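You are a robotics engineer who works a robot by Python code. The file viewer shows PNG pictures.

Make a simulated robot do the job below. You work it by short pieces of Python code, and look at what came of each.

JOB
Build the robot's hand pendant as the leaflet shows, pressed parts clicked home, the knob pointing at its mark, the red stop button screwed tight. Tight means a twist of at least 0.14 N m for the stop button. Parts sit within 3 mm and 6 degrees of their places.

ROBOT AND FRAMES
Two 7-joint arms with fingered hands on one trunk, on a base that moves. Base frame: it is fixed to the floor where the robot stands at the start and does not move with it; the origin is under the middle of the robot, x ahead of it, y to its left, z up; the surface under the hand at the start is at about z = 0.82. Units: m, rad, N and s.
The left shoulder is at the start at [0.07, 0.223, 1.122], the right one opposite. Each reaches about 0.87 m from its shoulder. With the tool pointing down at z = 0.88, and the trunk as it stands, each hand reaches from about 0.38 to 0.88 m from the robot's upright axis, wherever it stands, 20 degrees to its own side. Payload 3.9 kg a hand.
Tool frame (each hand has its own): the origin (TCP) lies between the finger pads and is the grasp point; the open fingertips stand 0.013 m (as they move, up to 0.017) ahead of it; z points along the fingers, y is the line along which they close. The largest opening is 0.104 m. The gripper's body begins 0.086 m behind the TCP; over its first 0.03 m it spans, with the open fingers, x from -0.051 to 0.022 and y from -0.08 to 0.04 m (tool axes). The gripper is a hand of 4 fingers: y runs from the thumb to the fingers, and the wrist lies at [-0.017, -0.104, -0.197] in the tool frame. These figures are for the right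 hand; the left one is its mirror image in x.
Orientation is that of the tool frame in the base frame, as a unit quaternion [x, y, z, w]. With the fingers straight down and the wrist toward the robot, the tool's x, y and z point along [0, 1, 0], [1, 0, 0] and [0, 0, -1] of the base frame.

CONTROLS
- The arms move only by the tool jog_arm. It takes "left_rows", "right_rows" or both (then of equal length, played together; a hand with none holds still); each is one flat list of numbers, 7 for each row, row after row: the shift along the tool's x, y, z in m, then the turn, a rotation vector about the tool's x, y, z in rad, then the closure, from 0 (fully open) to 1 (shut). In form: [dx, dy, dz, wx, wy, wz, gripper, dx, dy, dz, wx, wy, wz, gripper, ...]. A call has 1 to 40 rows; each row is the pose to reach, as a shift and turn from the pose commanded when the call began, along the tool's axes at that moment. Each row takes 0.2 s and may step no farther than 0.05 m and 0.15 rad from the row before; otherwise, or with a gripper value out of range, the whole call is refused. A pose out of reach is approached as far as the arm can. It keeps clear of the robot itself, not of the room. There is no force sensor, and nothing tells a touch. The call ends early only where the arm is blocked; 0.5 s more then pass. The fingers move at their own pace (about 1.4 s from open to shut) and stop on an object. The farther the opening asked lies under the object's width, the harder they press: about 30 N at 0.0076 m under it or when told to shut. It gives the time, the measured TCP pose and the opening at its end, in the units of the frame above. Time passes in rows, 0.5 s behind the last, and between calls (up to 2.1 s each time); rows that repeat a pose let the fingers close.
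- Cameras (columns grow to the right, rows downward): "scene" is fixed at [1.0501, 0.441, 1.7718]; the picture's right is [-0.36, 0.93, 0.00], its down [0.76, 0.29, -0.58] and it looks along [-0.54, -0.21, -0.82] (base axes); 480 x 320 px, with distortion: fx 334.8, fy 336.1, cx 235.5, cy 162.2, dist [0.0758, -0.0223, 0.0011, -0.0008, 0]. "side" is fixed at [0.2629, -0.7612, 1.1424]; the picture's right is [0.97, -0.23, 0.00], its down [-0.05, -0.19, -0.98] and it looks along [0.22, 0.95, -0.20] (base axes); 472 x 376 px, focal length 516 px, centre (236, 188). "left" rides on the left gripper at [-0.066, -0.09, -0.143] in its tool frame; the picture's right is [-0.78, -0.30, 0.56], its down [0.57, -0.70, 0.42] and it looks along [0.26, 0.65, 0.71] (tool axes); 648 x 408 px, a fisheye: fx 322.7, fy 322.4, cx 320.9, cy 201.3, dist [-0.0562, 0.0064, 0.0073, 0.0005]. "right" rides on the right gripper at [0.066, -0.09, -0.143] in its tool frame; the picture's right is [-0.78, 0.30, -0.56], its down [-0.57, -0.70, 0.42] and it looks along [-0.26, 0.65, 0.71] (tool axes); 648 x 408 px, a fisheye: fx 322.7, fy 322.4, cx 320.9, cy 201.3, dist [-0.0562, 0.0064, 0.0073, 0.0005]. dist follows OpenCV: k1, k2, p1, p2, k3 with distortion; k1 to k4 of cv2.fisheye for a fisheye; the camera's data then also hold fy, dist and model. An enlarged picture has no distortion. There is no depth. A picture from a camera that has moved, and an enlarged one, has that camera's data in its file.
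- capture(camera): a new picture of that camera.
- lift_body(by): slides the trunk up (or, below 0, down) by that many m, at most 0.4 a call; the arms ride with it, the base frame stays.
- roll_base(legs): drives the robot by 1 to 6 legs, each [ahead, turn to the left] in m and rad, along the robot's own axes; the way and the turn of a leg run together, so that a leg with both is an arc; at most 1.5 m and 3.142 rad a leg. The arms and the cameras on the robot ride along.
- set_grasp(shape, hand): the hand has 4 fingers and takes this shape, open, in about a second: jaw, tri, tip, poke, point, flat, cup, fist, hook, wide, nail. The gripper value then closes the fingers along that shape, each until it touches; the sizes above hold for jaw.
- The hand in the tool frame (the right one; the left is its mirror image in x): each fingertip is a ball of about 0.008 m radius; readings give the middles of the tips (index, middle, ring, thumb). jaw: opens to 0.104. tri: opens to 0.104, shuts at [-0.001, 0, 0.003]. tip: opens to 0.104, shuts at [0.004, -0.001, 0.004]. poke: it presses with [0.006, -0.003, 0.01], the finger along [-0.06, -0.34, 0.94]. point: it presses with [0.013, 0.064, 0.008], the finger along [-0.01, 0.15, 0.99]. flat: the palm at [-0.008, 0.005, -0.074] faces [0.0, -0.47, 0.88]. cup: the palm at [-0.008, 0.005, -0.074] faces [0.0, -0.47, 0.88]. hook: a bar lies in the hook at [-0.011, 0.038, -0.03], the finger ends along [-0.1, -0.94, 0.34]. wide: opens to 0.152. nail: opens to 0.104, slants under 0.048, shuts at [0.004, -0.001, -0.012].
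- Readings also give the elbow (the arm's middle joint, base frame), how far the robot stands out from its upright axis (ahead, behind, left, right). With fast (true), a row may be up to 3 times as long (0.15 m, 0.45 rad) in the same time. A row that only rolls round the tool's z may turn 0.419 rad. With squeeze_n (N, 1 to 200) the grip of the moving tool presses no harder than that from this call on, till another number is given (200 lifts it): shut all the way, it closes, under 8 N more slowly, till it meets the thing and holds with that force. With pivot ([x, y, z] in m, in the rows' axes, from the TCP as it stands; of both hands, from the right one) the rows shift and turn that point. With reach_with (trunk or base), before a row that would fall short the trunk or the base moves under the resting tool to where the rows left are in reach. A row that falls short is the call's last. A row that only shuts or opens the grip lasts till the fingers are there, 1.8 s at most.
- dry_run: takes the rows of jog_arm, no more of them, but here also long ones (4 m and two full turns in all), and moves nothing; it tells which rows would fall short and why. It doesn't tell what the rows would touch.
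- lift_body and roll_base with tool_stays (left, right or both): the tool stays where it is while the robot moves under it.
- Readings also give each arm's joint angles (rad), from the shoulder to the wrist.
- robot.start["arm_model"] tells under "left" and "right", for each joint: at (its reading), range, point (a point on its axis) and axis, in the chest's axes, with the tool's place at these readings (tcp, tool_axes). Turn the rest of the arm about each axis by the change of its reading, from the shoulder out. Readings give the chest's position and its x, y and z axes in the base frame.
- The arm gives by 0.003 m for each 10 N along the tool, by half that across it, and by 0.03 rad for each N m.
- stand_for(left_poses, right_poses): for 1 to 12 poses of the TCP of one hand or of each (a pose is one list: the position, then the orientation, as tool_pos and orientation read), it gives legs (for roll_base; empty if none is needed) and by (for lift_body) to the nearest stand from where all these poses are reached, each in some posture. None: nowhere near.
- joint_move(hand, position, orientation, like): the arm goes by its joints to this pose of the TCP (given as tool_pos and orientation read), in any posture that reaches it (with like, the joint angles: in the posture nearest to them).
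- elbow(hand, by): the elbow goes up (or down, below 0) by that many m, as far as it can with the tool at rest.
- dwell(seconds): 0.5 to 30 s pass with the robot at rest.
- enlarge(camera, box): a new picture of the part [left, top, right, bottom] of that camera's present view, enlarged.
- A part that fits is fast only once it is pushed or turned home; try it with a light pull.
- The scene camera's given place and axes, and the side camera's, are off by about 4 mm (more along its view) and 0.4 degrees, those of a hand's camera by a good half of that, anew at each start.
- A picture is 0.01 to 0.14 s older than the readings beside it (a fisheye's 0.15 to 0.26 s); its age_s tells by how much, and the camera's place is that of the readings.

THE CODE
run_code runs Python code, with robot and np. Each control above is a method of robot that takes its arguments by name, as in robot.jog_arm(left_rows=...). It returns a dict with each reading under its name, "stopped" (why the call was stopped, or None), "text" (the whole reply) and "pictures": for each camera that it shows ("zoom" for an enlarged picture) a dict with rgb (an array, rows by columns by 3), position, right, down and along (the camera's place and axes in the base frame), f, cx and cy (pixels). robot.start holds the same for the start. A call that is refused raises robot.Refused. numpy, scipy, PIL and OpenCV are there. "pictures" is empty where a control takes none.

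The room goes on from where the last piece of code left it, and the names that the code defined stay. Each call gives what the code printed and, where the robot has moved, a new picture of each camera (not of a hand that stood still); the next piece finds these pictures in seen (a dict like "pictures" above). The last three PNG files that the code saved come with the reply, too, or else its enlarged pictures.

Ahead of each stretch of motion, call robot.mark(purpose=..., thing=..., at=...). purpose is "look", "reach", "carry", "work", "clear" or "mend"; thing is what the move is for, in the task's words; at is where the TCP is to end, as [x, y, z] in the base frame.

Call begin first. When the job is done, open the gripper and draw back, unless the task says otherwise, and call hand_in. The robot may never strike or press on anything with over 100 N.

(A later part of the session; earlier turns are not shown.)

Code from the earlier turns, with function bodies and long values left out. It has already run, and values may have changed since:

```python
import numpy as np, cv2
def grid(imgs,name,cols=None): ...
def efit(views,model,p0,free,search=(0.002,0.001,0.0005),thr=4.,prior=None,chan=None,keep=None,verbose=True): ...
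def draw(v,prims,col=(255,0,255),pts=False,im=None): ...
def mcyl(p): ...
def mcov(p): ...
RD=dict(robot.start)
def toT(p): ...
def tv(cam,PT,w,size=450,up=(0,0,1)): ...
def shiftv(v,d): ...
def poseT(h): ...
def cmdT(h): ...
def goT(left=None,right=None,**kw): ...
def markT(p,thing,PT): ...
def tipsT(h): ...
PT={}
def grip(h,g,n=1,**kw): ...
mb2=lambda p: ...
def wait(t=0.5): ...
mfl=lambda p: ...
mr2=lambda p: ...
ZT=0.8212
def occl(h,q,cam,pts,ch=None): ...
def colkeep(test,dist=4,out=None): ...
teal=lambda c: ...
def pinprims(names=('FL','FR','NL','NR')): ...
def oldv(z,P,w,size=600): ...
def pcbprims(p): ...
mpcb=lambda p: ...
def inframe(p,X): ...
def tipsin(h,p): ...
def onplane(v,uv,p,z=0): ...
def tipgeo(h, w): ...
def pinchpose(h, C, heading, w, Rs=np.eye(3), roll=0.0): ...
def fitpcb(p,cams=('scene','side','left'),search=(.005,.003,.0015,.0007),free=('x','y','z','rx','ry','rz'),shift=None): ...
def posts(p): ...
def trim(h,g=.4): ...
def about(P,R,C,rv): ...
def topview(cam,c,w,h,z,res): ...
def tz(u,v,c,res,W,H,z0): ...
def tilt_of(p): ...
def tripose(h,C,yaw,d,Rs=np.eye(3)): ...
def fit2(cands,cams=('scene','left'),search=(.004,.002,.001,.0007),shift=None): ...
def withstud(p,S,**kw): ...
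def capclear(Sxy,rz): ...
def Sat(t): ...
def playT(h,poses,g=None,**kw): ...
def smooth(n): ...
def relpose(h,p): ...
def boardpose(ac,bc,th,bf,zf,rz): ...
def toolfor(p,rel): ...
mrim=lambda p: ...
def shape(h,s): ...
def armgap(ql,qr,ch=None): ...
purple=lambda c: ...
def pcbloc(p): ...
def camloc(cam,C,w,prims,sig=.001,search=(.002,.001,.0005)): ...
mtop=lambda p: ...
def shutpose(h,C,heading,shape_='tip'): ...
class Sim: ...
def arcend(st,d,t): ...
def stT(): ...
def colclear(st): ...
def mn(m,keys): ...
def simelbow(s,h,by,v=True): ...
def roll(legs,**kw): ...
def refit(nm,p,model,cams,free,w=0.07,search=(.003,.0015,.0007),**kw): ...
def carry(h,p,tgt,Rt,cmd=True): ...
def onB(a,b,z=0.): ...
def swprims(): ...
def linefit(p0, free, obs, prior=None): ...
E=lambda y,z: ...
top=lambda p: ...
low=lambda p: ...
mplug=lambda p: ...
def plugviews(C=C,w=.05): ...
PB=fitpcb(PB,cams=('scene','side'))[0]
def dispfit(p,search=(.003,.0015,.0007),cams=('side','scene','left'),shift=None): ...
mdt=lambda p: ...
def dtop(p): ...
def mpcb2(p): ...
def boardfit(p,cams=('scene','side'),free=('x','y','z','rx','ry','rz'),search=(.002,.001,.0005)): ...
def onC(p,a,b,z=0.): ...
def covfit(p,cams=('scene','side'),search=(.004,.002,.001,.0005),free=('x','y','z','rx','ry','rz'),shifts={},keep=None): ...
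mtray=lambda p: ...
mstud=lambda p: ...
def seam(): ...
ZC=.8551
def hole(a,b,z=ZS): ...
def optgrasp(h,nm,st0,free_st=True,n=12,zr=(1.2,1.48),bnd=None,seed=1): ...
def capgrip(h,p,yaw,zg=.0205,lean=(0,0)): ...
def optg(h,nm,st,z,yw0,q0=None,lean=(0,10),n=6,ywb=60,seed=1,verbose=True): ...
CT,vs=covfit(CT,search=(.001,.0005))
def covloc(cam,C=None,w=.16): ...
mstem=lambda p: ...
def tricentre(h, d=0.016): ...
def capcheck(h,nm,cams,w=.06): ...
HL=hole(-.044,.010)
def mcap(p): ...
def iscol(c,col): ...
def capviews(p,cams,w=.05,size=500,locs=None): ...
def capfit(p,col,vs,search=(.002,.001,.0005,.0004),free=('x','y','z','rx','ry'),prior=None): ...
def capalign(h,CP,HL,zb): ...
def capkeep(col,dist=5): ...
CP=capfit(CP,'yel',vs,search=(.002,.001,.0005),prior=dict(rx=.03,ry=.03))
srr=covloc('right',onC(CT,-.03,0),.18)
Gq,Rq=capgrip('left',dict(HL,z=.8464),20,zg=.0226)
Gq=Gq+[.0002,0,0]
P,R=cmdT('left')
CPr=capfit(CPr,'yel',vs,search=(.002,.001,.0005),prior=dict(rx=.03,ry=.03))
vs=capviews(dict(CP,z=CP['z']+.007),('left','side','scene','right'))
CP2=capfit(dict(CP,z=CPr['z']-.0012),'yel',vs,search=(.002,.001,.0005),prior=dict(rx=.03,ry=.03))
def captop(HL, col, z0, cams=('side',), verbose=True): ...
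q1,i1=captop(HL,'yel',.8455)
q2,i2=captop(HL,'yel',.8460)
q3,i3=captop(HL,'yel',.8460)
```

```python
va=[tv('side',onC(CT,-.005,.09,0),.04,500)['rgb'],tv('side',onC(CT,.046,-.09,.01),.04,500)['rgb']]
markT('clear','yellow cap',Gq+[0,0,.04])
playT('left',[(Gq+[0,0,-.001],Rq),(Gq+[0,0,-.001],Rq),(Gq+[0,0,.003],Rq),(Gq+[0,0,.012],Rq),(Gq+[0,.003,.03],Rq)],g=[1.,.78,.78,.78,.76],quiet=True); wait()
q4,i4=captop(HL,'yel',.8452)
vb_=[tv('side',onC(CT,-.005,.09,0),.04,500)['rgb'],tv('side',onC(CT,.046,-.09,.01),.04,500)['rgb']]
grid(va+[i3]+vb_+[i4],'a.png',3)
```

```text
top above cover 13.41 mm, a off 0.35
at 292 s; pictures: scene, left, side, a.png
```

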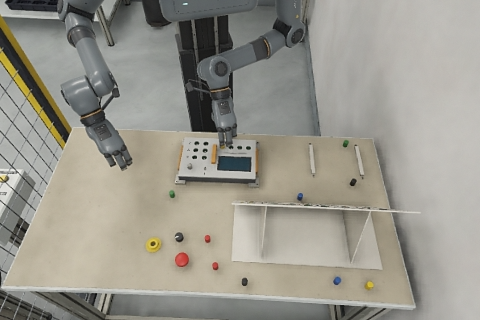

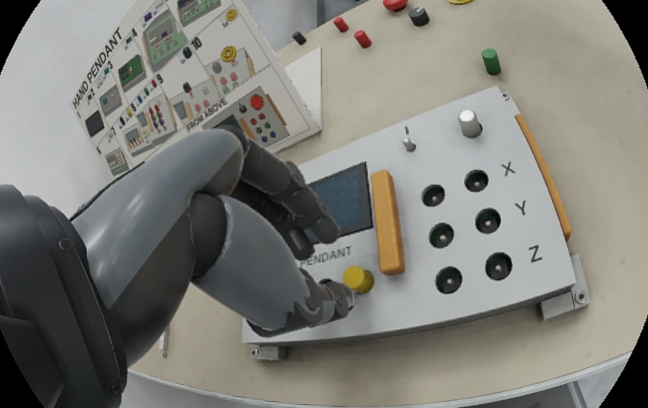

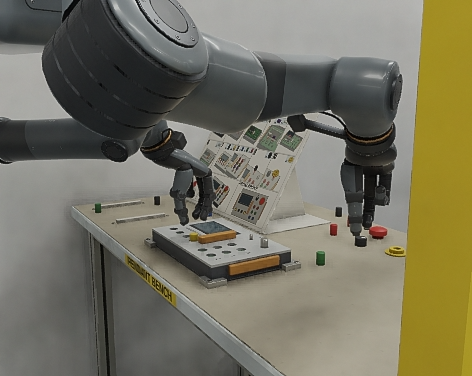

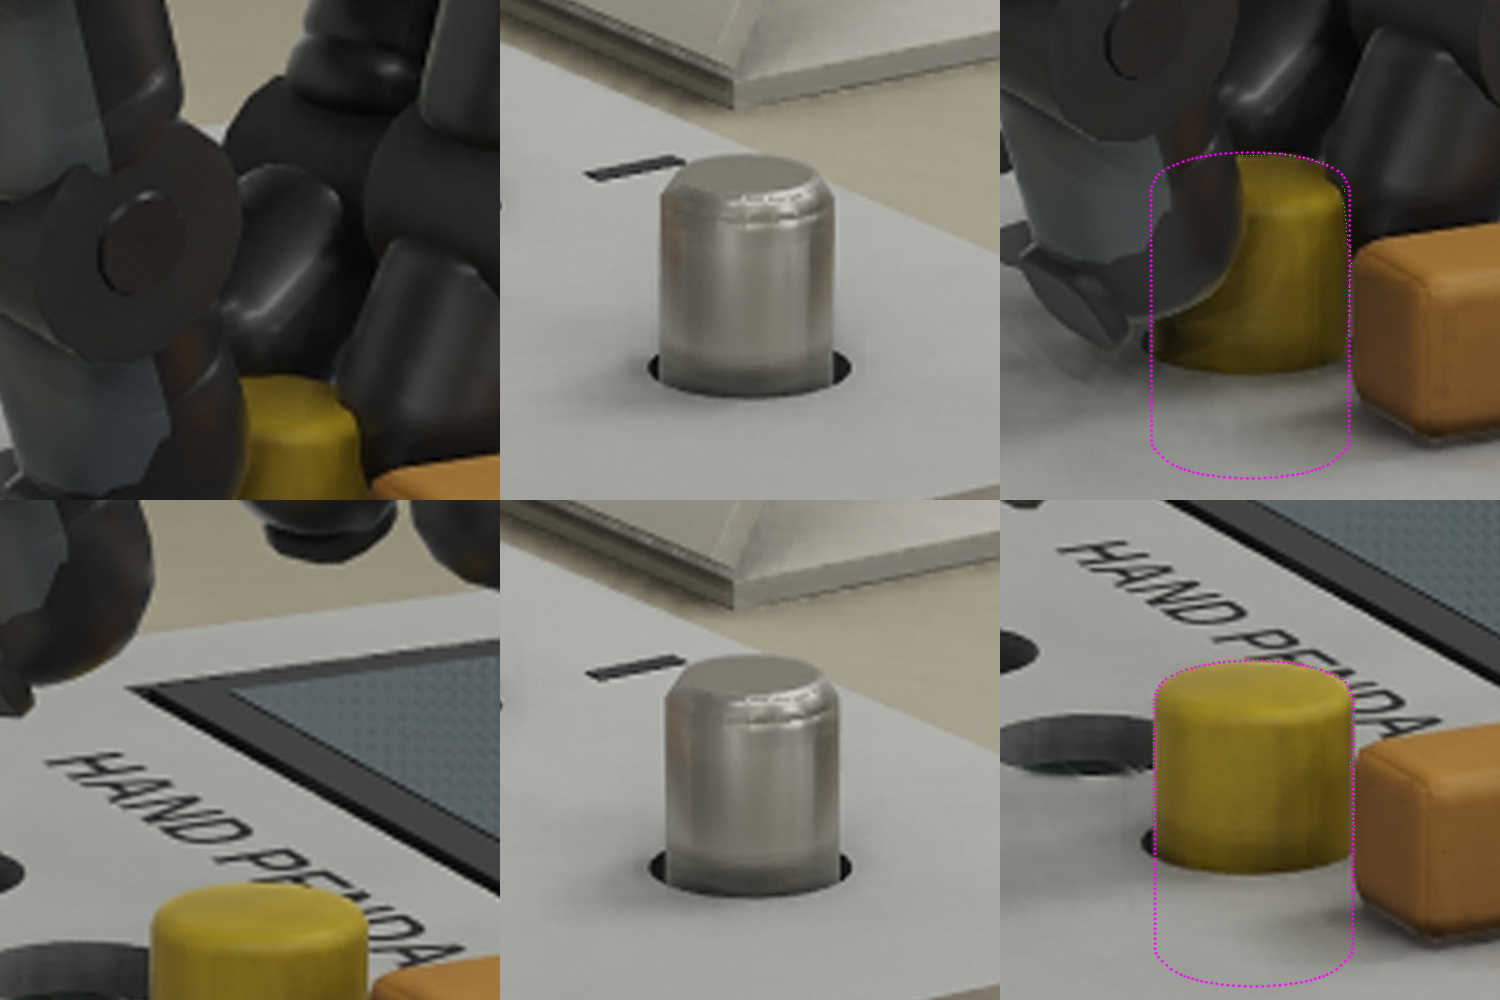

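```python
vs=capviews(dict(CP,z=ZC),('left','side','scene','right'))
CPc=capfit(dict(CP,x=HL['x'],y=HL['y'],z=.8453,rx=0,ry=0),'yel',vs,search=(.0015,.0007,.0004),prior=dict(rx=.03,ry=.03)); print('top above cover',CPc['z']+.023-ZC,HL)
PT['blkN']=refit('blkN',dict(PT['blkN'],z=ZT,r=.0079,h=.023),mcyl,('scene','side'),['x','y'])
for yw in(-20,0,30,60):
    s1=Sim(); G,Rg=capgrip('left',PT['blkN'],yw,zg=.022); m=s1.jog('left',[(G+[-.01,-.03,.06],Rg),(G+[0,0,.025],Rg),(G,Rg)],v=False)
    G2=capgrip('left',hole(-.044,.040),5,zg=.022); m2=s1.jog('left',[(G+[0,0,.06],Rg),(G2[0]+[0,0,.035],G2[1]),G2],v=False)
    print(yw,{k:m[k] for k in('l.leaf','l.wall','l.body','l.lim')},{k:m2[k] for k in('l.leaf','l.wall','l.body','l.lim')},np.round(s1.q['left'],2))
```

```text
{'x': -0.001, 'y': -0.0012, 'z': 0.0005} ['left n=911 med=0.09']
shift [ 1.01  1.19 -0.46] tool [0.77 1.35 0.48]
{'x': -0.0002, 'y': -0.0006, 'z': -0.0005} ['right n=1057 med=0.07']
shift [0.18 0.62 0.55] tool [ 0.39  0.52 -0.55]
{'x': -0.0438, 'y': 0.0098, 'z': 0.8454, 'rx': -0.0054, 'ry': 0.0027} ['left n=62 med=0.12', 'side n=95 med=0.09', 'scene n=16 med=0.04', 'right n=78 med=0.08']
top above cover 0.013341708760320592 {'x': np.float64(-0.04424837390523695), 'y': np.float64(0.009577492593279292), 'z': 0.8449}
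blkN {'x': 0.0629, 'y': 0.4434} ['scene n=76 med=0.12', 'side n=94 med=0.08']
-20 {'l.leaf': 0.05, 'l.wall': 0.034, 'l.body': 0.05, 'l.lim': 0.41} {'l.leaf': 0.06, 'l.wall': 0.034, 'l.body': 0.045, 'l.lim': 0.38} [-0.01  0.49 -1.2   1.96 -0.43 -1.18  1.15]
0 {'l.leaf': 0.058, 'l.wall': 0.07, 'l.body': 0.05, 'l.lim': 0.43} {'l.leaf': 0.067, 'l.wall': 0.07, 'l.body': 0.044, 'l.lim': 0.39} [-0.06  0.45 -1.16  1.95 -0.45 -1.16  1.1 ]
30 {'l.leaf': 0.057, 'l.wall': 0.075, 'l.body': 0.051, 'l.lim': 0.47} {'l.leaf': 0.067, 'l.wall': 0.075, 'l.body': 0.044, 'l.lim': 0.42} [-0.07  0.45 -1.15  1.95 -0.46 -1.16  1.09]
60 {'l.leaf': 0.065, 'l.wall': 0.076, 'l.body': 0.052, 'l.lim': 0.52} {'l.leaf': 0.075, 'l.wall': 0.076, 'l.body': 0.044, 'l.lim': 0.44} [-0.08  0.44 -1.14  1.95 -0.46 -1.15  1.08]
at 292 s; pictures: a.png
```

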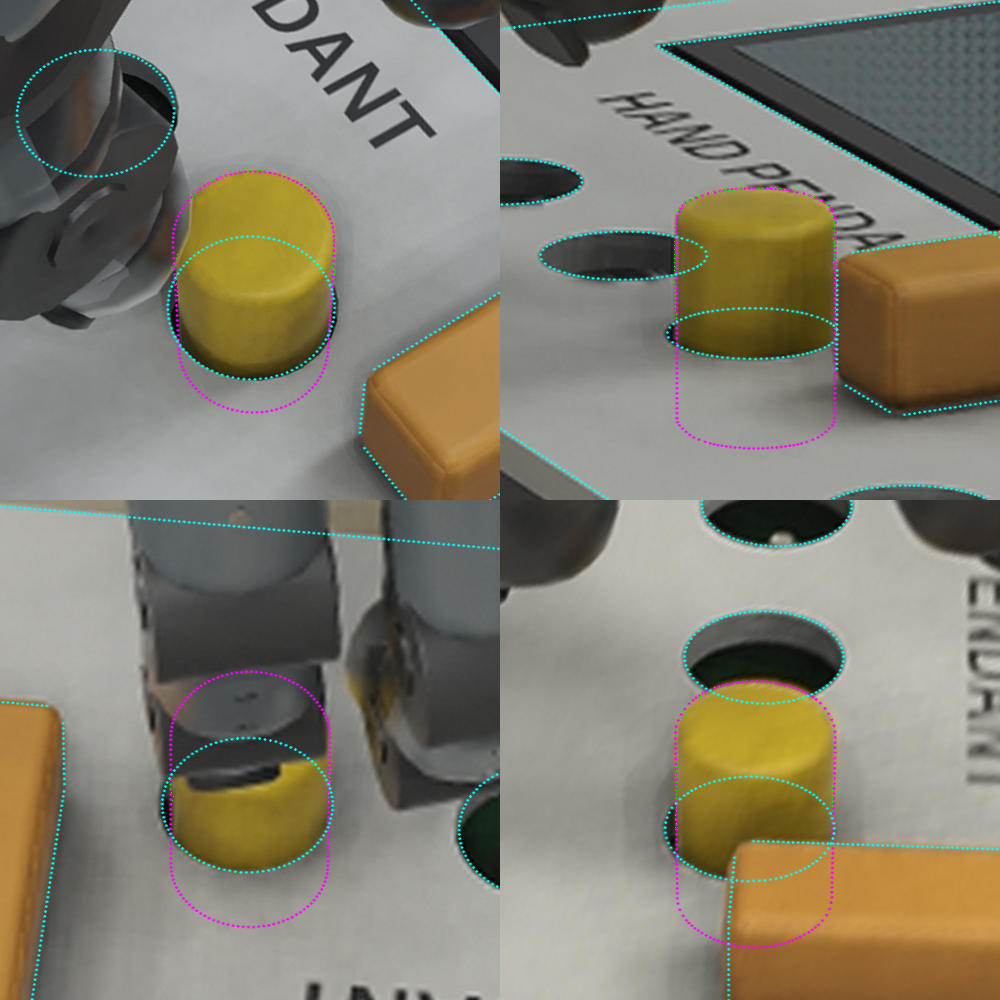

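```python
ZS=.8454; ZG=.0225
def closeon(h,nm,G,Rg,sq=15):
    P,R=cmdT(h); Pm,Rm=poseT(h); p=PT[nm]
    off=tricentre(h)-np.array([p['x'],p['y'],p['z']+ZG]); off=(off+(Pm-G))/2
    print('off mm',np.round(off*1e3,1))
    if np.abs(off).max()>.004: raise Exception('too far off')
    playT(h,[(P-.8*off,R)],g=[.76],quiet=True); grip(h,1.0,squeeze_n=sq); print(tipsin(h,p)[[0,1,3]].tolist())
def seecap(h,nm,col):
    p=PT[nm]; v=tv(h,(p['x'],p['y'],p['z']+.012),.05,500)
    keep=lambda v,y,S,P: capkeep(col)(v,y,S,P+[1,0,0])
    q=efit([v],mcap,dict(p,rx=0,ry=0),['x','y'],search=(.003,.0015,.0006),keep=keep,thr=2.5,verbose=False)
    d=np.array([q['x']-p['x'],q['y']-p['y']]); print('seen off mm',np.round(d*1e3,1),'n',len(v['_y'])); return d,len(v['_y']),draw(v,mcap(q),pts=True)
def hovercap(h,col,HL,cams=('left','side','scene','right')):
    P,R=poseT(h); c=tricentre(h); CP=dict(x=c[0],y=c[1],z=P[2]-.025,rx=0,ry=0,rz=0)
    vs=capviews(CP,cams); CP=capfit(CP,col,vs,search=(.003,.0015,.0007,.0004))
    print('to hole mm',np.round([(CP['x']-HL['x'])*1e3,(CP['y']-HL['y'])*1e3,(CP['z']-ZC)*1e3],1),'TCP over bottom %.1f'%((P[2]-CP['z'])*1e3)); return CP
G,Rg=capgrip('left',PT['blkN'],28,zg=ZG)
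markT('reach','black cap',G)
goT(left=[(G+[-.015,-.04,.06],Rg,.70),(G+[0,0,.025],Rg,.70,.022),(G,Rg,.70,.012)]); wait()
d,n,im0=seecap('left','blkN','blk')
if np.abs(d).max()<.003 and n>15:
    closeon('left','blkN',G,Rg)
    HL=hole(-.044,.040,ZS); Gp,Rp=capgrip('left',HL,8,zg=ZG); hov=Gp+[0,0,ZC-ZS+.006]
    markT('carry','black cap',Gp); P,R=cmdT('left')
    goT(left=[(P+[0,0,.008],R,None,.006),(P+[-.008,-.015,.06],R,None,.025),(hov+[0.003,.015,.022],Rp),(hov,Rp,None,.01)]); wait()
    CP=hovercap('left','blk',HL)
else: grid([im0],'a.png')
```

```text
left T [0.06   0.4426 0.8459] err mm [-1.9  1.1 -1.3] mrad [-3.  0.  4.] gap 0.0305 q [0.133, 0.759, -0.567, 1.504, 0.218, -0.761, 0.897] {'leaf': 0.059, 'wall': 0.073, 'fence': 0.708, 'table': 0.109, 'body': 0.186} chest z 1.3511
seen off mm [-0.5 -1.4] n 64
off mm [-2.2  0.4 -1.2]
left gap 0.0093 [[-7.7, 12.3, 4.4], [10.3, 11.5, 3.0], [29.3, -7.8, -58.9], [0.4, -11.5, 1.9]]
[[14.3, -2.3, 21.8], [5.1, 13.1, 23.2], [-10.5, -6.5, 23.9]]
left T [-0.0443  0.0396  0.886 ] err mm [ 1.5  1.5 -1.1] mrad [-5.  5.  2.] gap 0.0075 q [-0.07, 0.424, -1.134, 1.983, -0.461, -1.229, 1.105] {'leaf': 0.172, 'wall': 0.251, 'fence': 0.507, 'table': 0.152, 'body': 0.057} chest z 1.3518
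{'x': -0.0004, 'y': -0.0012, 'z': -0.0001} ['left n=787 med=0.06']
shift [0.35 1.19 0.14] tool [ 1.12  0.52 -0.14]
{'x': -0.0002, 'y': -0.0009, 'z': -0.0003} ['right n=902 med=0.08']
shift [0.17 0.92 0.27] tool [ 0.62  0.7  -0.27]
{'x': -0.0417, 'y': 0.041, 'z': 0.86, 'rx': -0.0069, 'ry': 0.0027} ['left n=33 med=0.03', 'side n=75 med=0.03', 'scene n=5 med=0.20', 'right n=38 med=0.15']
to hole mm [2.6 1.4 4.9] TCP over bottom 26.1
at 304 s; pictures: scene, left, side, a.png
```

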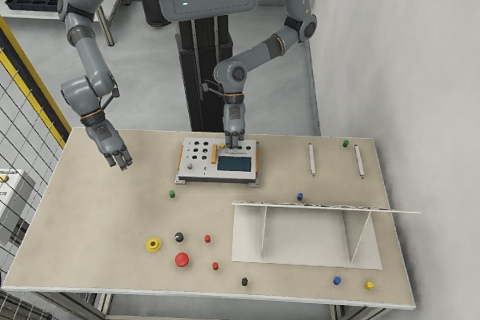

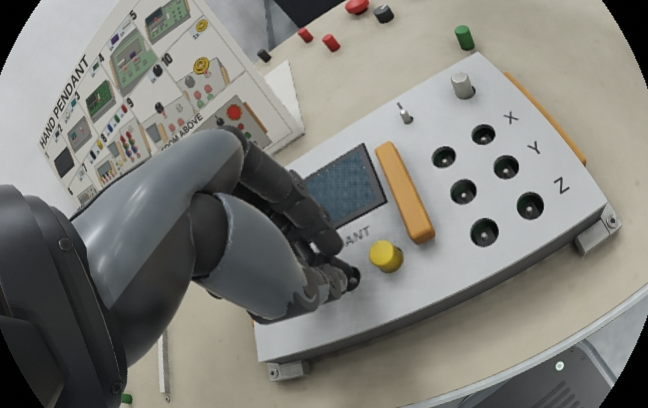

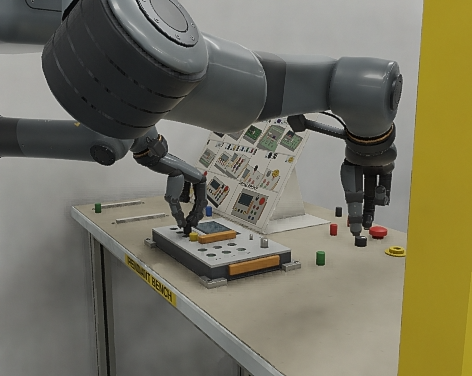

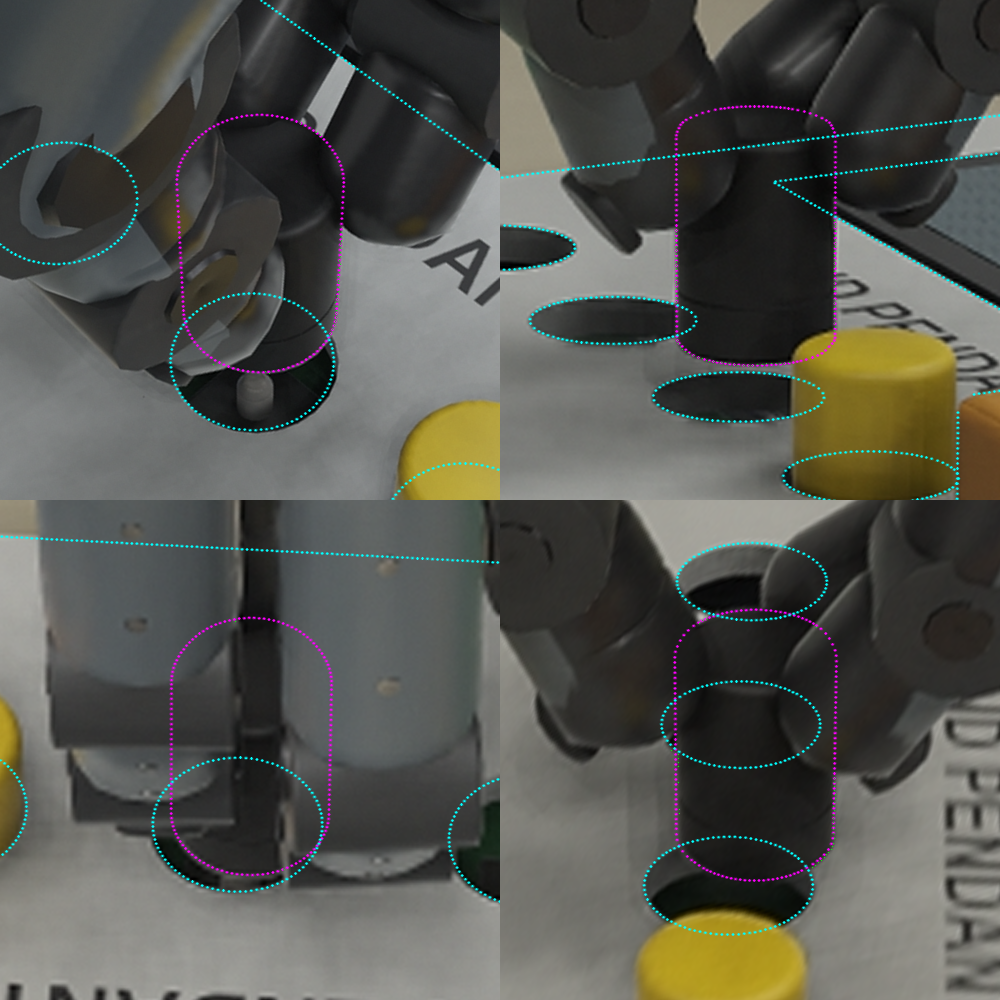

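```python
def capinsert(h,col,CP,HL,thing,cams=('left','side','scene','right'),over=.0055):
    Pq,Rq=capalign(h,CP,HL,ZC+.0022)
    goT(**{h:[(Pq,Rq,None,.002)]},quiet=True); wait()
    C2=dict(CP,x=HL['x'],y=HL['y'],z=ZC+.0022,rx=0,ry=0); vs=capviews(C2,cams); C2=capfit(C2,col,vs,search=(.002,.001,.0004),prior=dict(rx=.03,ry=.03))
    e=np.array([C2['x']-HL['x'],C2['y']-HL['y'],C2['z']-ZC]); print('residual mm',np.round(e*1e3,1))
    if np.abs(e[:2]).max()>.002: print('NOT inserted'); return C2,None
    Pq=Pq-[e[0],e[1],0]+.5*.012*np.array([-C2['ry'],C2['rx'],0]); Pn=Pq+[0,0,ZS-C2['z']]
    markT('work',thing,Pn)
    zs=[Pq[2]-.0005,Pq[2]-.003,Pq[2]-.0055,Pq[2]-.008,Pn[2]+.001,Pn[2]-.002,Pn[2]-over,Pn[2]-over]
    playT(h,[(np.r_[Pq[:2],z],Rq) for z in zs],g=[1.]*len(zs))
    q,im=captop(HL,col,ZS+.0004); print('tips',np.round((tipsT(h)[[0,1,3],2]-ZC)*1e3,1)); grid([im],'b.png')
    return C2,(Pn,Rq)
C2,NP=capinsert('left','blk',CP,HL,'black cap')
```

```text
{'x': 0.0002, 'y': -0.0003, 'z': 0.001} ['left n=797 med=0.06']
shift [-0.2   0.29 -0.97] tool [ 0.31 -0.17  0.97]
{'x': -0.0003, 'y': -0.0006, 'z': -0.0005} ['right n=901 med=0.07']
shift [0.29 0.58 0.54] tool [ 0.28  0.58 -0.54]
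{'x': -0.0445, 'y': 0.0399, 'z': 0.8576, 'rx': -0.001, 'ry': -0.0048} ['left n=23 med=0.04', 'side n=40 med=0.06', 'scene n=7 med=0.25', 'right n=29 med=0.05']
residual mm [-0.2  0.4  2.5]
left T [-0.0479  0.0361  0.8746] err mm [ 0.4 -0.1  8. ] mrad [ -2. -10.   2.] gap 0.0083 q [-0.07, 0.428, -1.155, 1.943, -0.503, -1.196, 1.148] {'leaf': 0.171, 'wall': 0.252, 'fence': 0.501, 'table': 0.141, 'body': 0.065} chest z 1.3519
top above cover 13.76 mm, a off 0.06
tips [16.9 16.3 16. ]
at 307 s; pictures: scene, left, side, a.png, b.png
```

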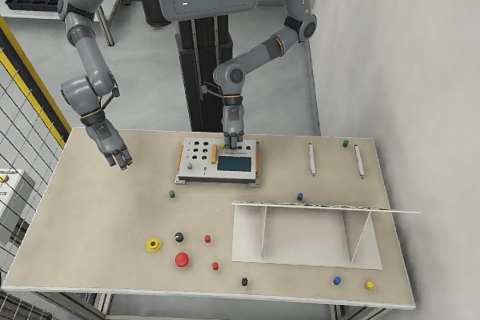

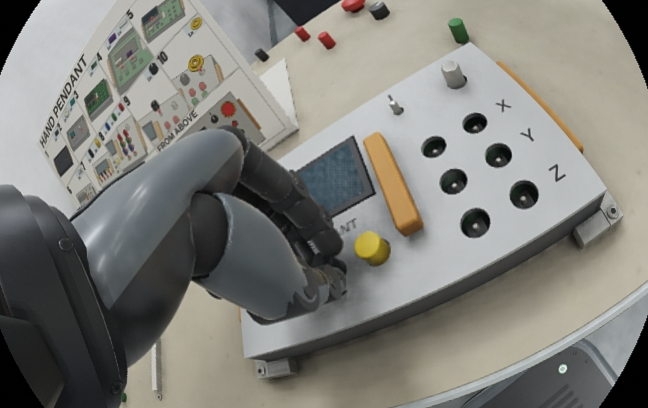

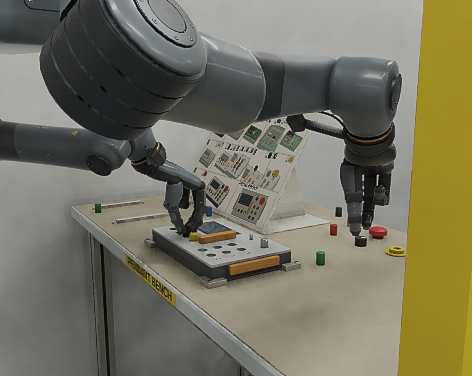

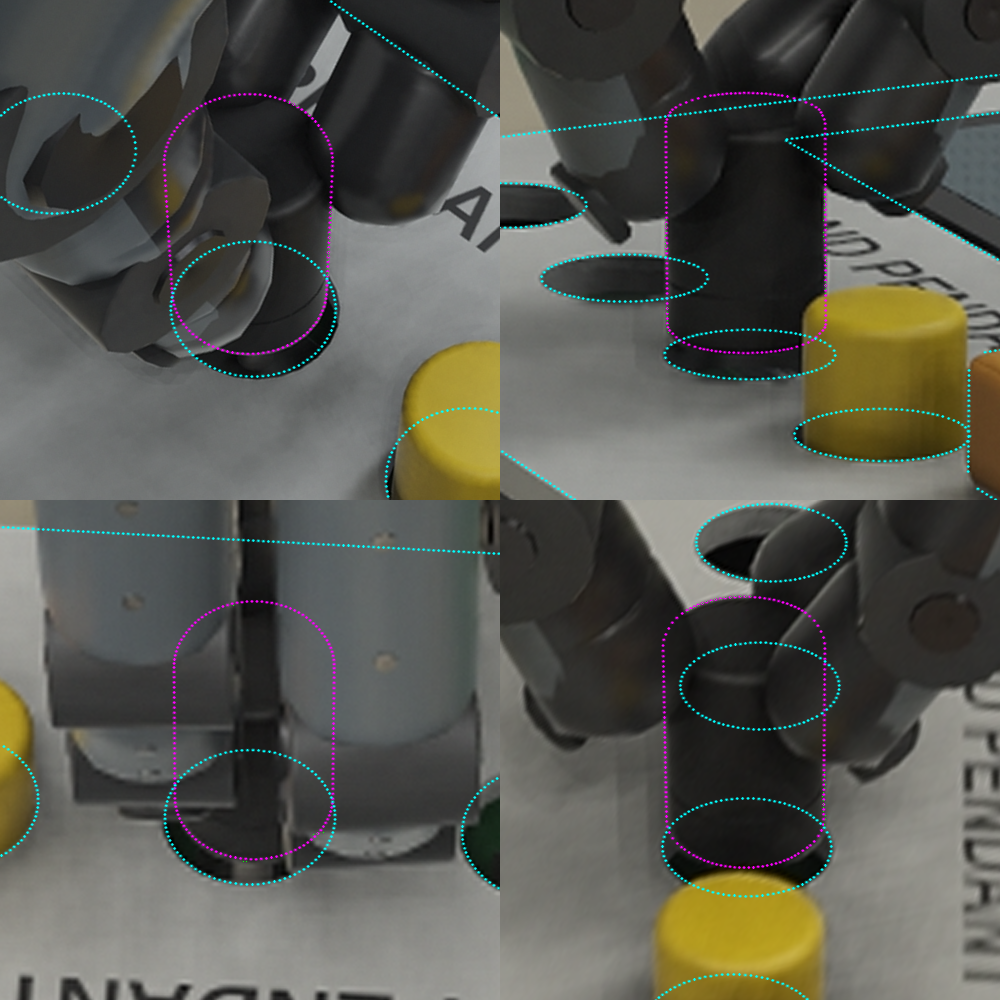

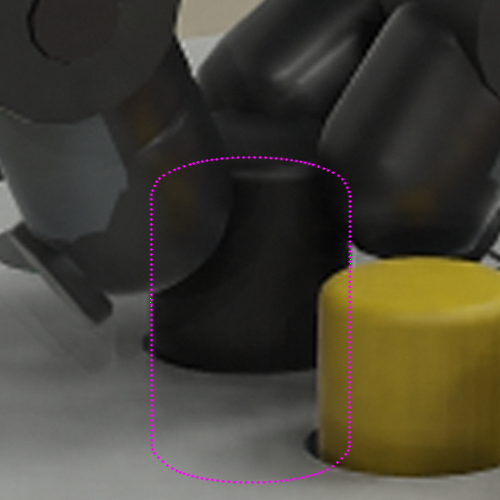

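```python
Pn,Rq=NP
markT('mend','black cap',Pn)
playT('left',[(Pn+[0,0,z],Rq) for z in(-.002,.001,.003)],g=[1.]*3); wait()
sr=covloc('right',onC(CT,-.03,-.02),.2); sl=covloc('left',onC(CT,-.03,-.03),.16)
vs=[shiftv(tv('left',onC(CT,-.03,-.064,-.004),.10,700),sl),shiftv(tv('right',onC(CT,-.03,-.064,-.004),.10,700),sr)]
q=efit(vs[:1],mstem,dict(PB,z=.8411,rx=0,ry=.002),['x','y','rz'],search=(.0012,.0006))
for nm,c,r_,h,z0,b in(('stud',(.046,-.090),.007,.030,.015,.002),('shaft',(.050,-.040),.003,.0235,.015,.0012)):
    X=onB(*c); v2=[tv(k,X+[0,0,.02],.04,350) for k in('scene','side')]
    q2=efit(v2,mstud,dict(x=X[0],y=X[1],z=X[2],r=r_,h=h,z0=z0,b=b),['x','y','z'],search=(.001,.0005)); print(nm,'hole',onC(CT,*c).round(4))
Cq=dict(HL,z=.8493,rx=0,ry=0); v4=capviews(dict(HL,z=ZC-.002),('left','side','scene','right'),w=.04,size=600,locs=dict(left=sl,right=sr))
br=lambda v:np.clip(255*(v['rgb']/255.)**.55,0,255).astype(np.uint8)
grid([draw(v,mcov(CT),(0,255,255),im=draw(v,mcap(Cq),im=br(v))) for v in v4]+[draw(vs[0],mstem(q))[50:650,50:650]],'a.png',3)
```

```text
left T [-0.0478  0.0363  0.876 ] err mm [0.5 0.2 0.9] mrad [-3. -0.  2.] gap 0.0088 q [-0.07, 0.429, -1.152, 1.951, -0.49, -1.206, 1.138] {'leaf': 0.169, 'wall': 0.252, 'fence': 0.502, 'table': 0.141, 'body': 0.064} chest z 1.3513
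{'x': -0.0004, 'y': -0.0011, 'z': 0.0002} ['right n=1106 med=0.09']
shift [ 0.43  1.15 -0.22] tool [0.64 1.05 0.22]
{'x': -0.0008, 'y': -0.0003, 'z': 0.0012} ['left n=1086 med=0.07']
shift [ 0.8   0.32 -1.19] tool [0.2  0.81 1.21]
{'x': 0.0003, 'y': 0.0002, 'rz': -0.003} ['left n=296 med=0.15']
{'x': 0.0462, 'y': -0.0901, 'z': 0.8414} ['scene n=69 med=0.19', 'side n=82 med=0.06']
stud hole [ 0.0458 -0.0904  0.8552]
{'x': 0.0505, 'y': -0.04, 'z': 0.8411} ['scene n=63 med=0.07', 'side n=51 med=0.03']
shaft hole [ 0.0498 -0.0404  0.8552]
at 308 s; pictures: scene, side, a.png
```

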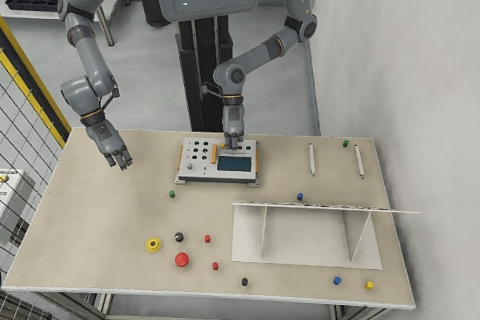

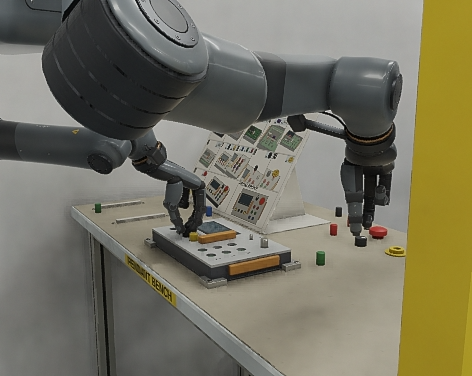

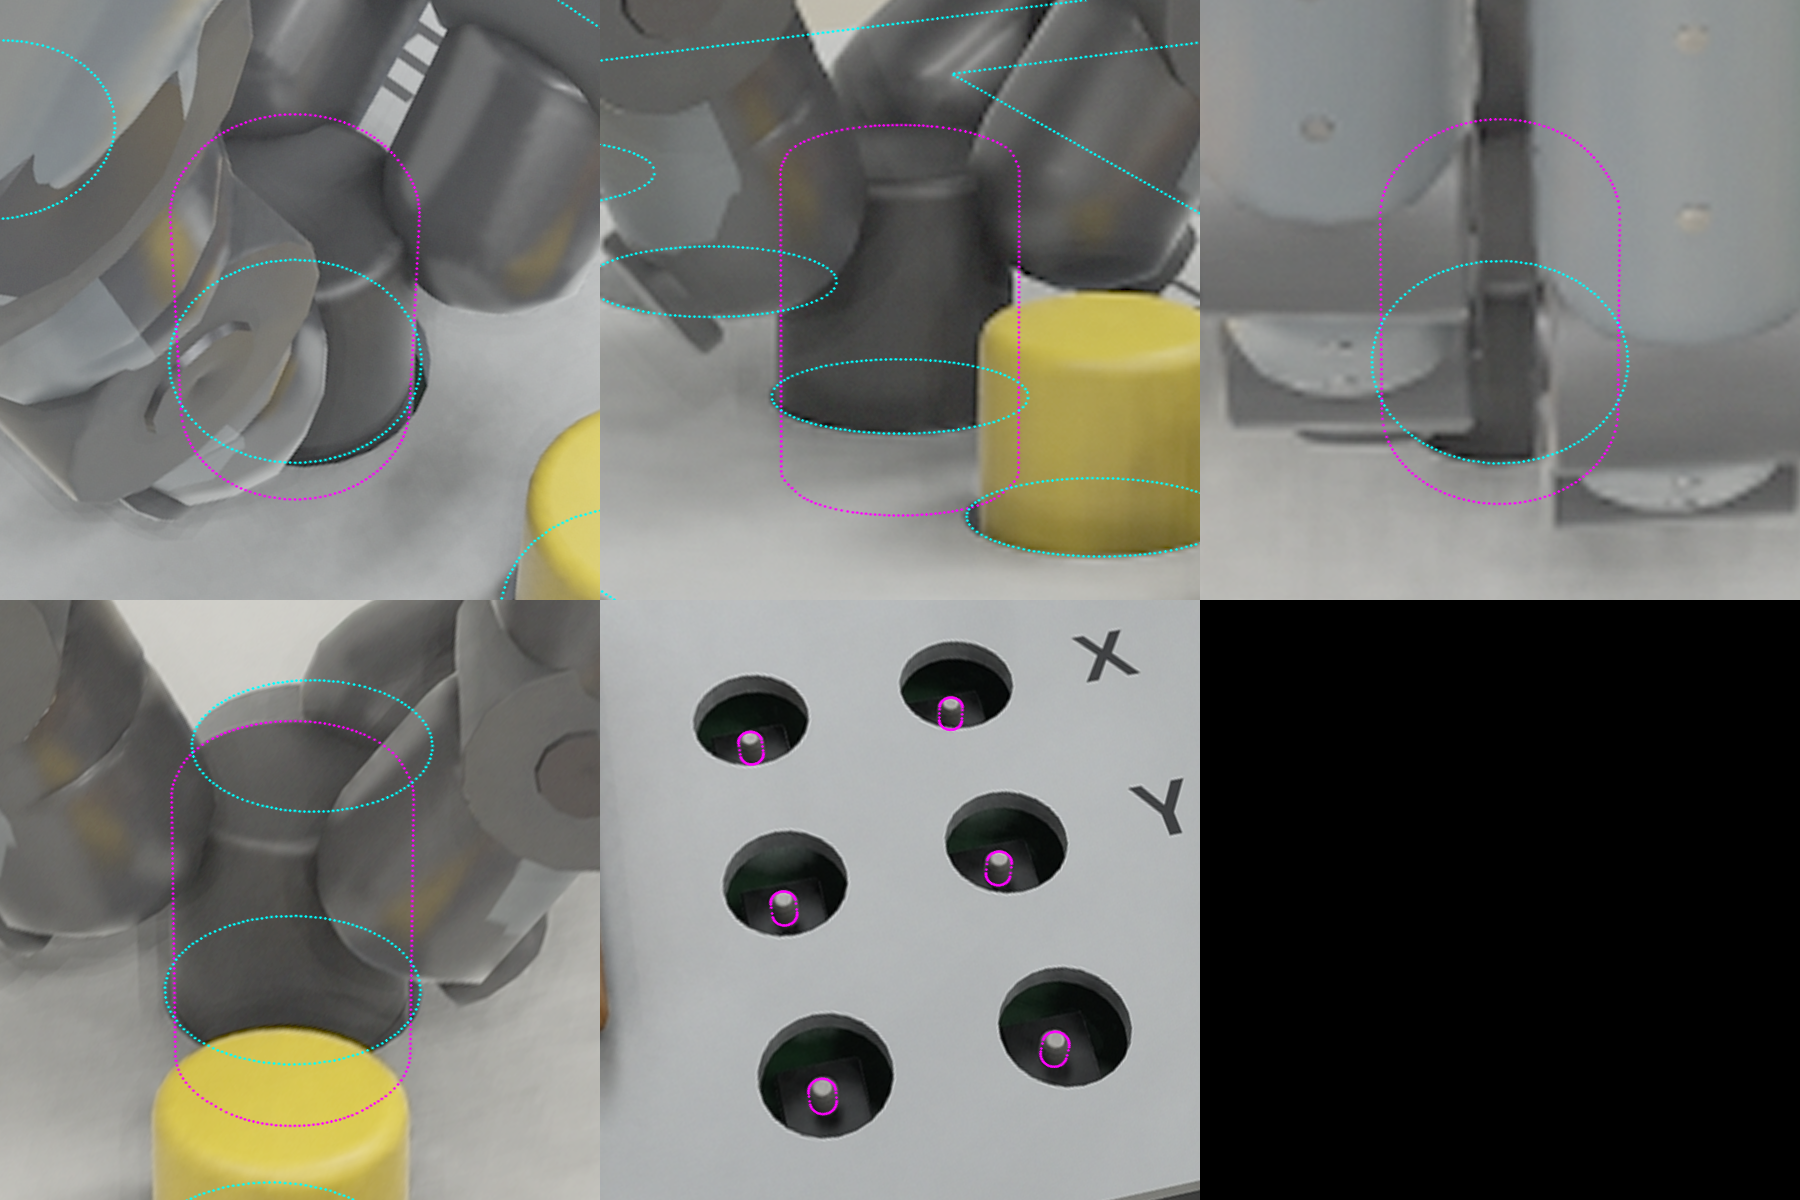

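```python
PB.update(x=.0003,y=.0002,rz=-.003)
Pn2=Pn+[.0012,.0008,0]
playT('left',[(Pn2+[0,0,z],Rq) for z in(.0042,.004,.002,.0005)],g=[1.]*4); wait()
def sideshot(HL,z,w=.04):
    v=tv('side',(HL['x'],HL['y'],ZC+.008),w,500); return draw(v,mcap(dict(HL,z=z,rx=0,ry=0)),im=br(v))
i1=sideshot(HL,ZS); print('tips',np.round((tipsT('left')[[0,1,3],2]-ZC)*1e3,1)); grid([i1],'a.png')
```

```text
left T [-0.0473  0.0376  0.8751] err mm [-0.2  0.6  2.5] mrad [-5. -0.  5.] gap 0.0088 q [-0.07, 0.429, -1.15, 1.948, -0.49, -1.201, 1.14] {'leaf': 0.169, 'wall': 0.252, 'fence': 0.503, 'table': 0.14, 'body': 0.064} chest z 1.3515
tips [17.3 18.1 18.4]
at 310 s; pictures: scene, side, a.png
```

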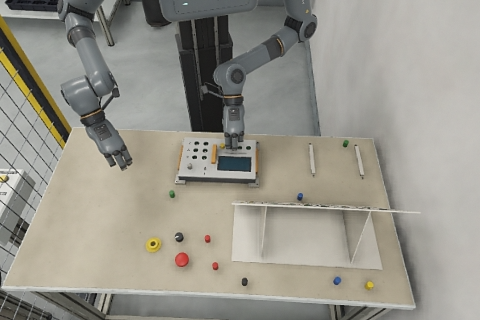

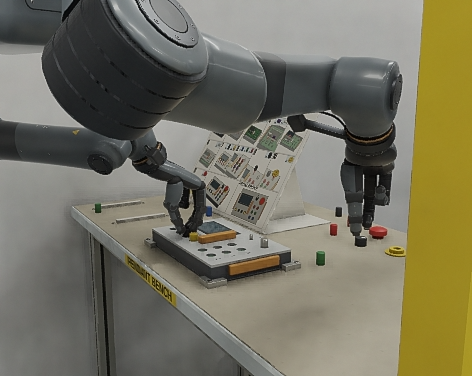

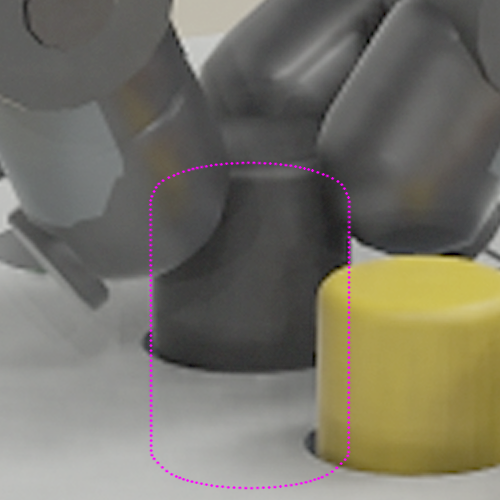

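```python
sr=covloc('right',onC(CT,-.03,.0),.16); sl=covloc('left',onC(CT,-.03,-.02),.14)
H1=hole(-.044,.010,ZS)
v5=capviews(dict(H1,z=ZC-.002),('left','side','scene','right'),w=.04,size=600,locs=dict(left=sl,right=sr))
Y1=capfit(dict(H1,rx=0,ry=0),'yel',v5,search=(.0015,.0007,.0004),prior=dict(rx=.01,ry=.01)); print('yellow off',(Y1['x']-H1['x'])*1e3,(Y1['y']-H1['y'])*1e3)
Cq=dict(HL,z=.8491,rx=0,ry=0); v4=capviews(dict(HL,z=ZC-.002),('left','side','scene','right'),w=.032,size=600,locs=dict(left=sl,right=sr))
grid([draw(v,mcov(CT),(0,255,255),im=draw(v,mcap(Cq),im=br(v))) for v in v4[:3]]+[br(v) for v in v4[:3]],'a.png',3)
grid([draw(v4[3],mcov(CT),(0,255,255),im=draw(v4[3],mcap(Cq),im=br(v4[3]))),br(v4[3]),draw(v5[0],mcov(CT),(0,255,255),im=draw(v5[0],mcap(Y1)))],'b.png',3)
```

```text
{'x': -0.0005, 'y': -0.0004, 'z': -0.0003} ['right n=1063 med=0.08']
shift [0.47 0.39 0.29] tool [ 0.02  0.61 -0.29]
{'x': -0.0009, 'y': -0.0012, 'z': 0.0002} ['left n=1020 med=0.07']
shift [ 0.87  1.22 -0.23] tool [1.09 1.03 0.25]
{'x': -0.0437, 'y': 0.01, 'z': 0.8454, 'rx': 0.0009, 'ry': -0.0001} ['left n=111 med=0.03', 'side n=129 med=0.07', 'scene n=102 med=0.03', 'right n=128 med=0.03']
yellow off 0.5948461118462713 0.3816241548626528
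at 310 s; pictures: a.png, b.png
```

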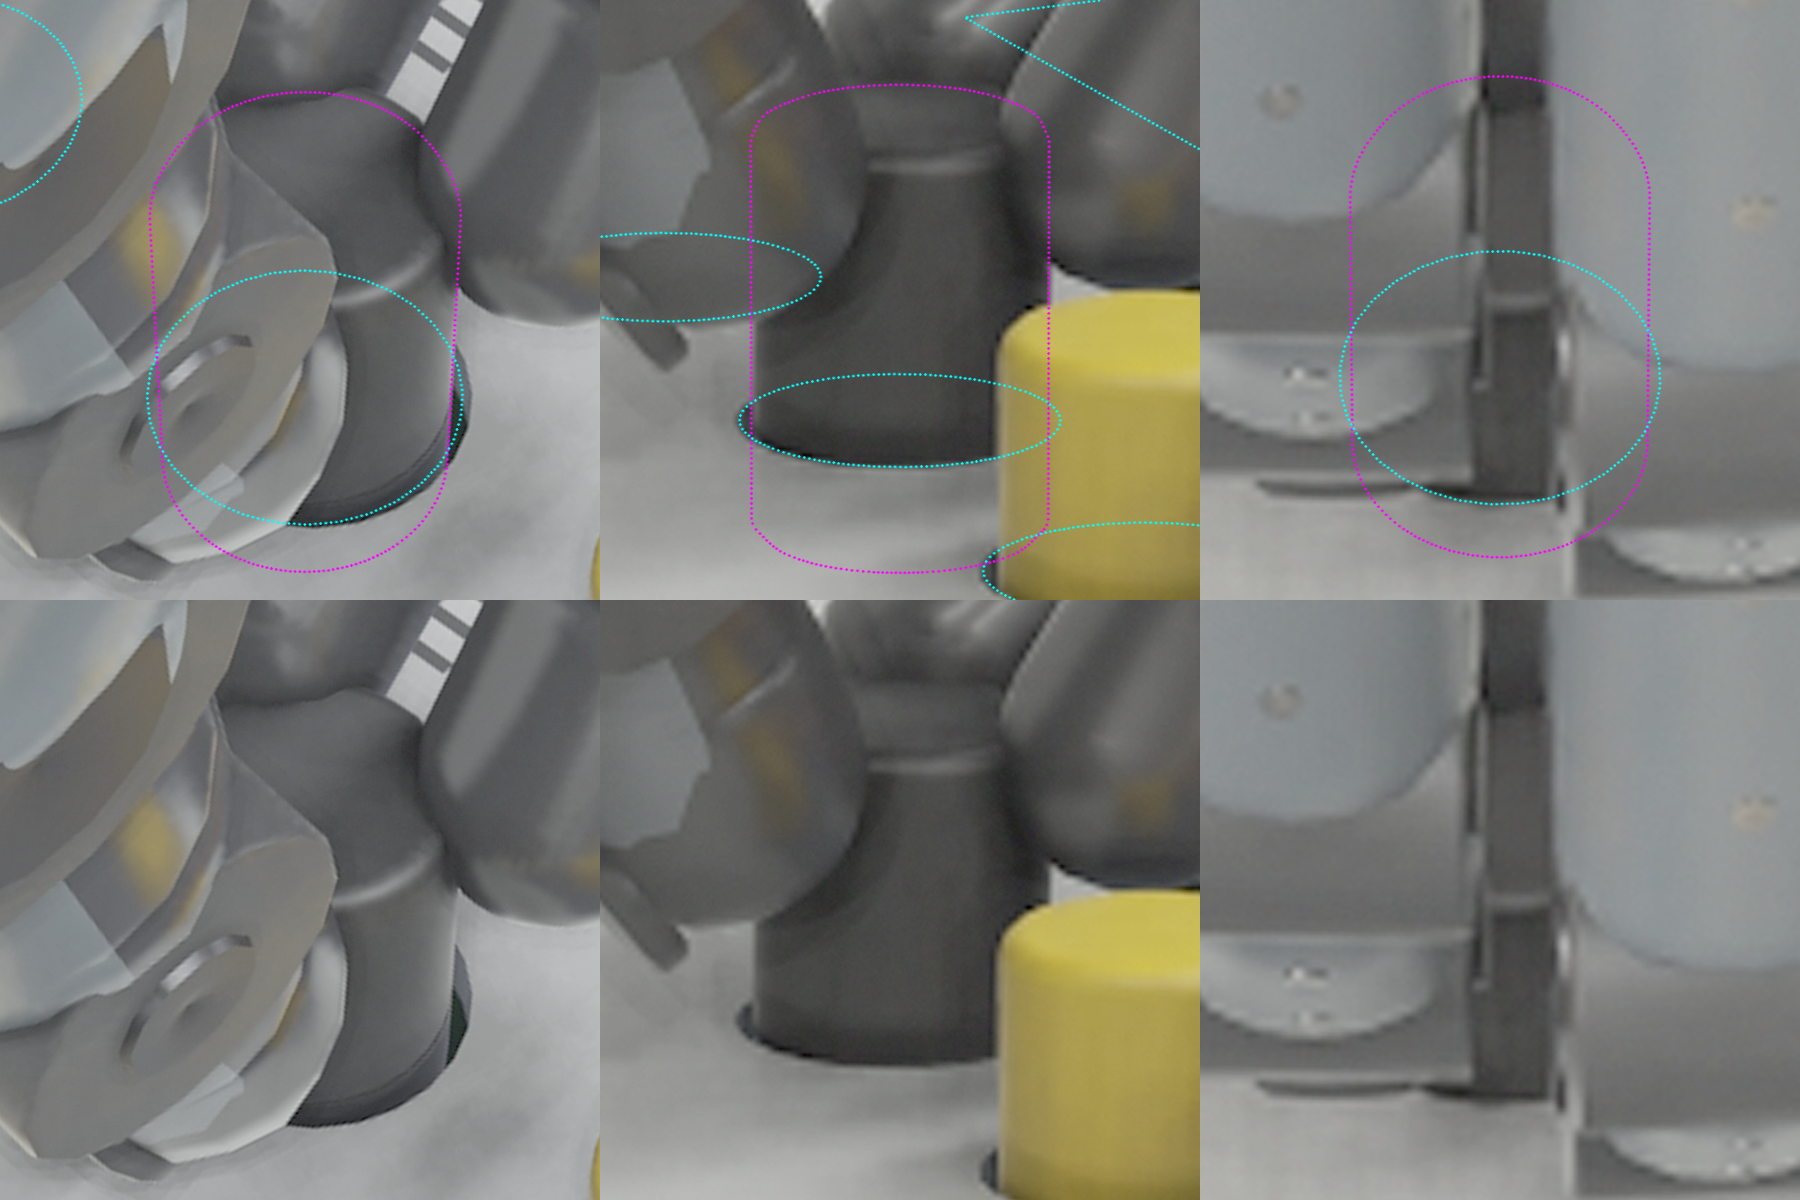

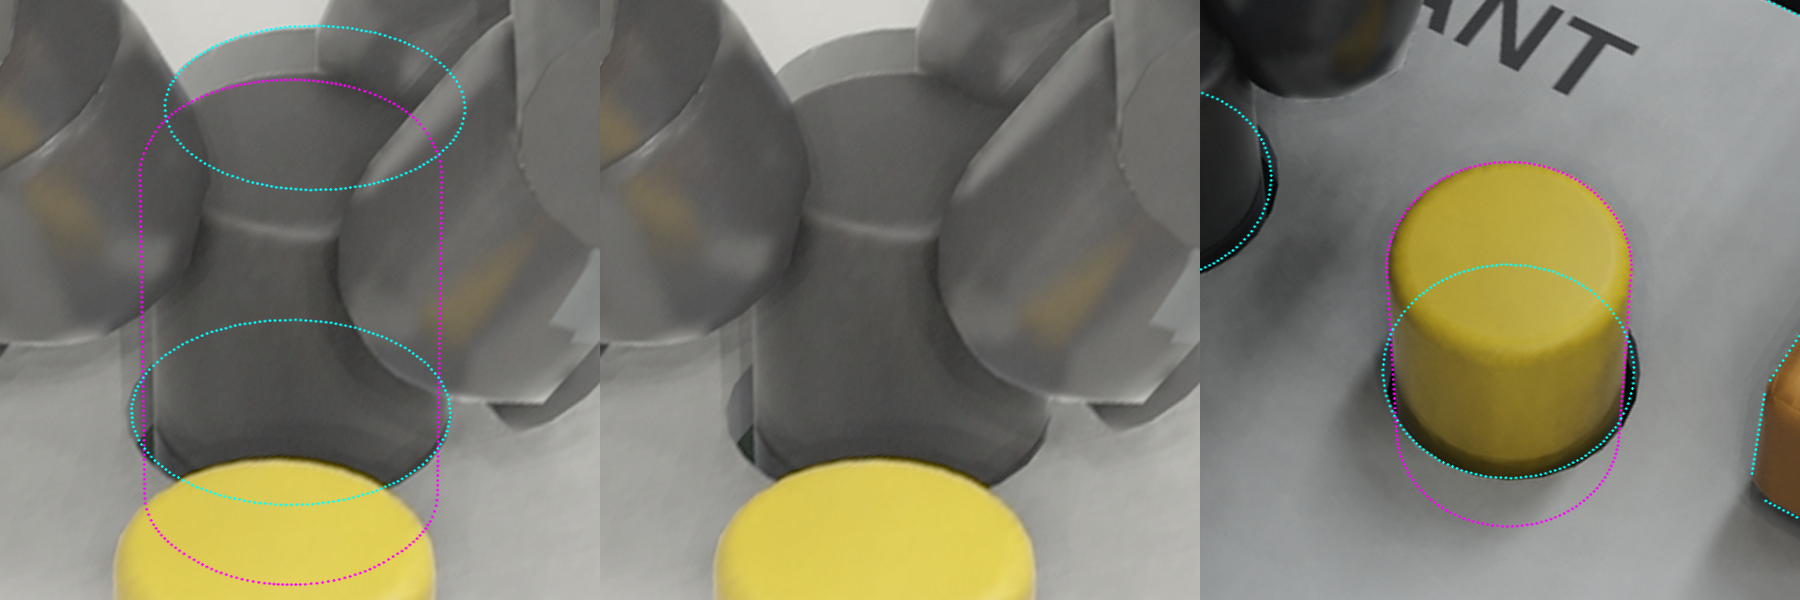

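```python
Pn3=Pn+[.0006,.0003,0]
playT('left',[(Pn2+[0,0,.003],Rq),(Pn3+[0,0,.0045],Rq),(Pn3+[0,0,.0045],Rq),(Pn3+[0,0,.0025],Rq),(Pn3+[0,0,.0005],Rq)],g=[1.]*5); wait()
i1=sideshot(HL,ZS); print('tips',np.round((tipsT('left')[[0,1,3],2]-ZC)*1e3,1))
v4=capviews(dict(HL,z=ZC-.002),('left','right'),w=.032,size=500)
grid([i1]+[draw(v,mcov(CT),(0,255,255),im=draw(v,mcap(dict(Cq,z=.8465)),im=br(v))) for v in v4],'a.png',3)
```

```text
left T [-0.048   0.0363  0.8758] err mm [-0.3 -0.1  3.2] mrad [-4. -2.  5.] gap 0.009 q [-0.072, 0.426, -1.152, 1.948, -0.494, -1.201, 1.14] {'leaf': 0.17, 'wall': 0.252, 'fence': 0.502, 'table': 0.141, 'body': 0.064} chest z 1.3512
tips [18.  18.1 18.7]
{'x': 0.0003, 'y': 0.0005, 'z': 0.0} ['left n=792 med=0.06']
shift [-0.27 -0.49 -0.03] tool [-0.45 -0.34  0.02]
{'x': -0.0004, 'y': -0.0004, 'z': -0.0004} ['right n=905 med=0.08']
shift [0.43 0.38 0.39] tool [ 0.04  0.57 -0.39]
at 311 s; pictures: scene, side, a.png
```

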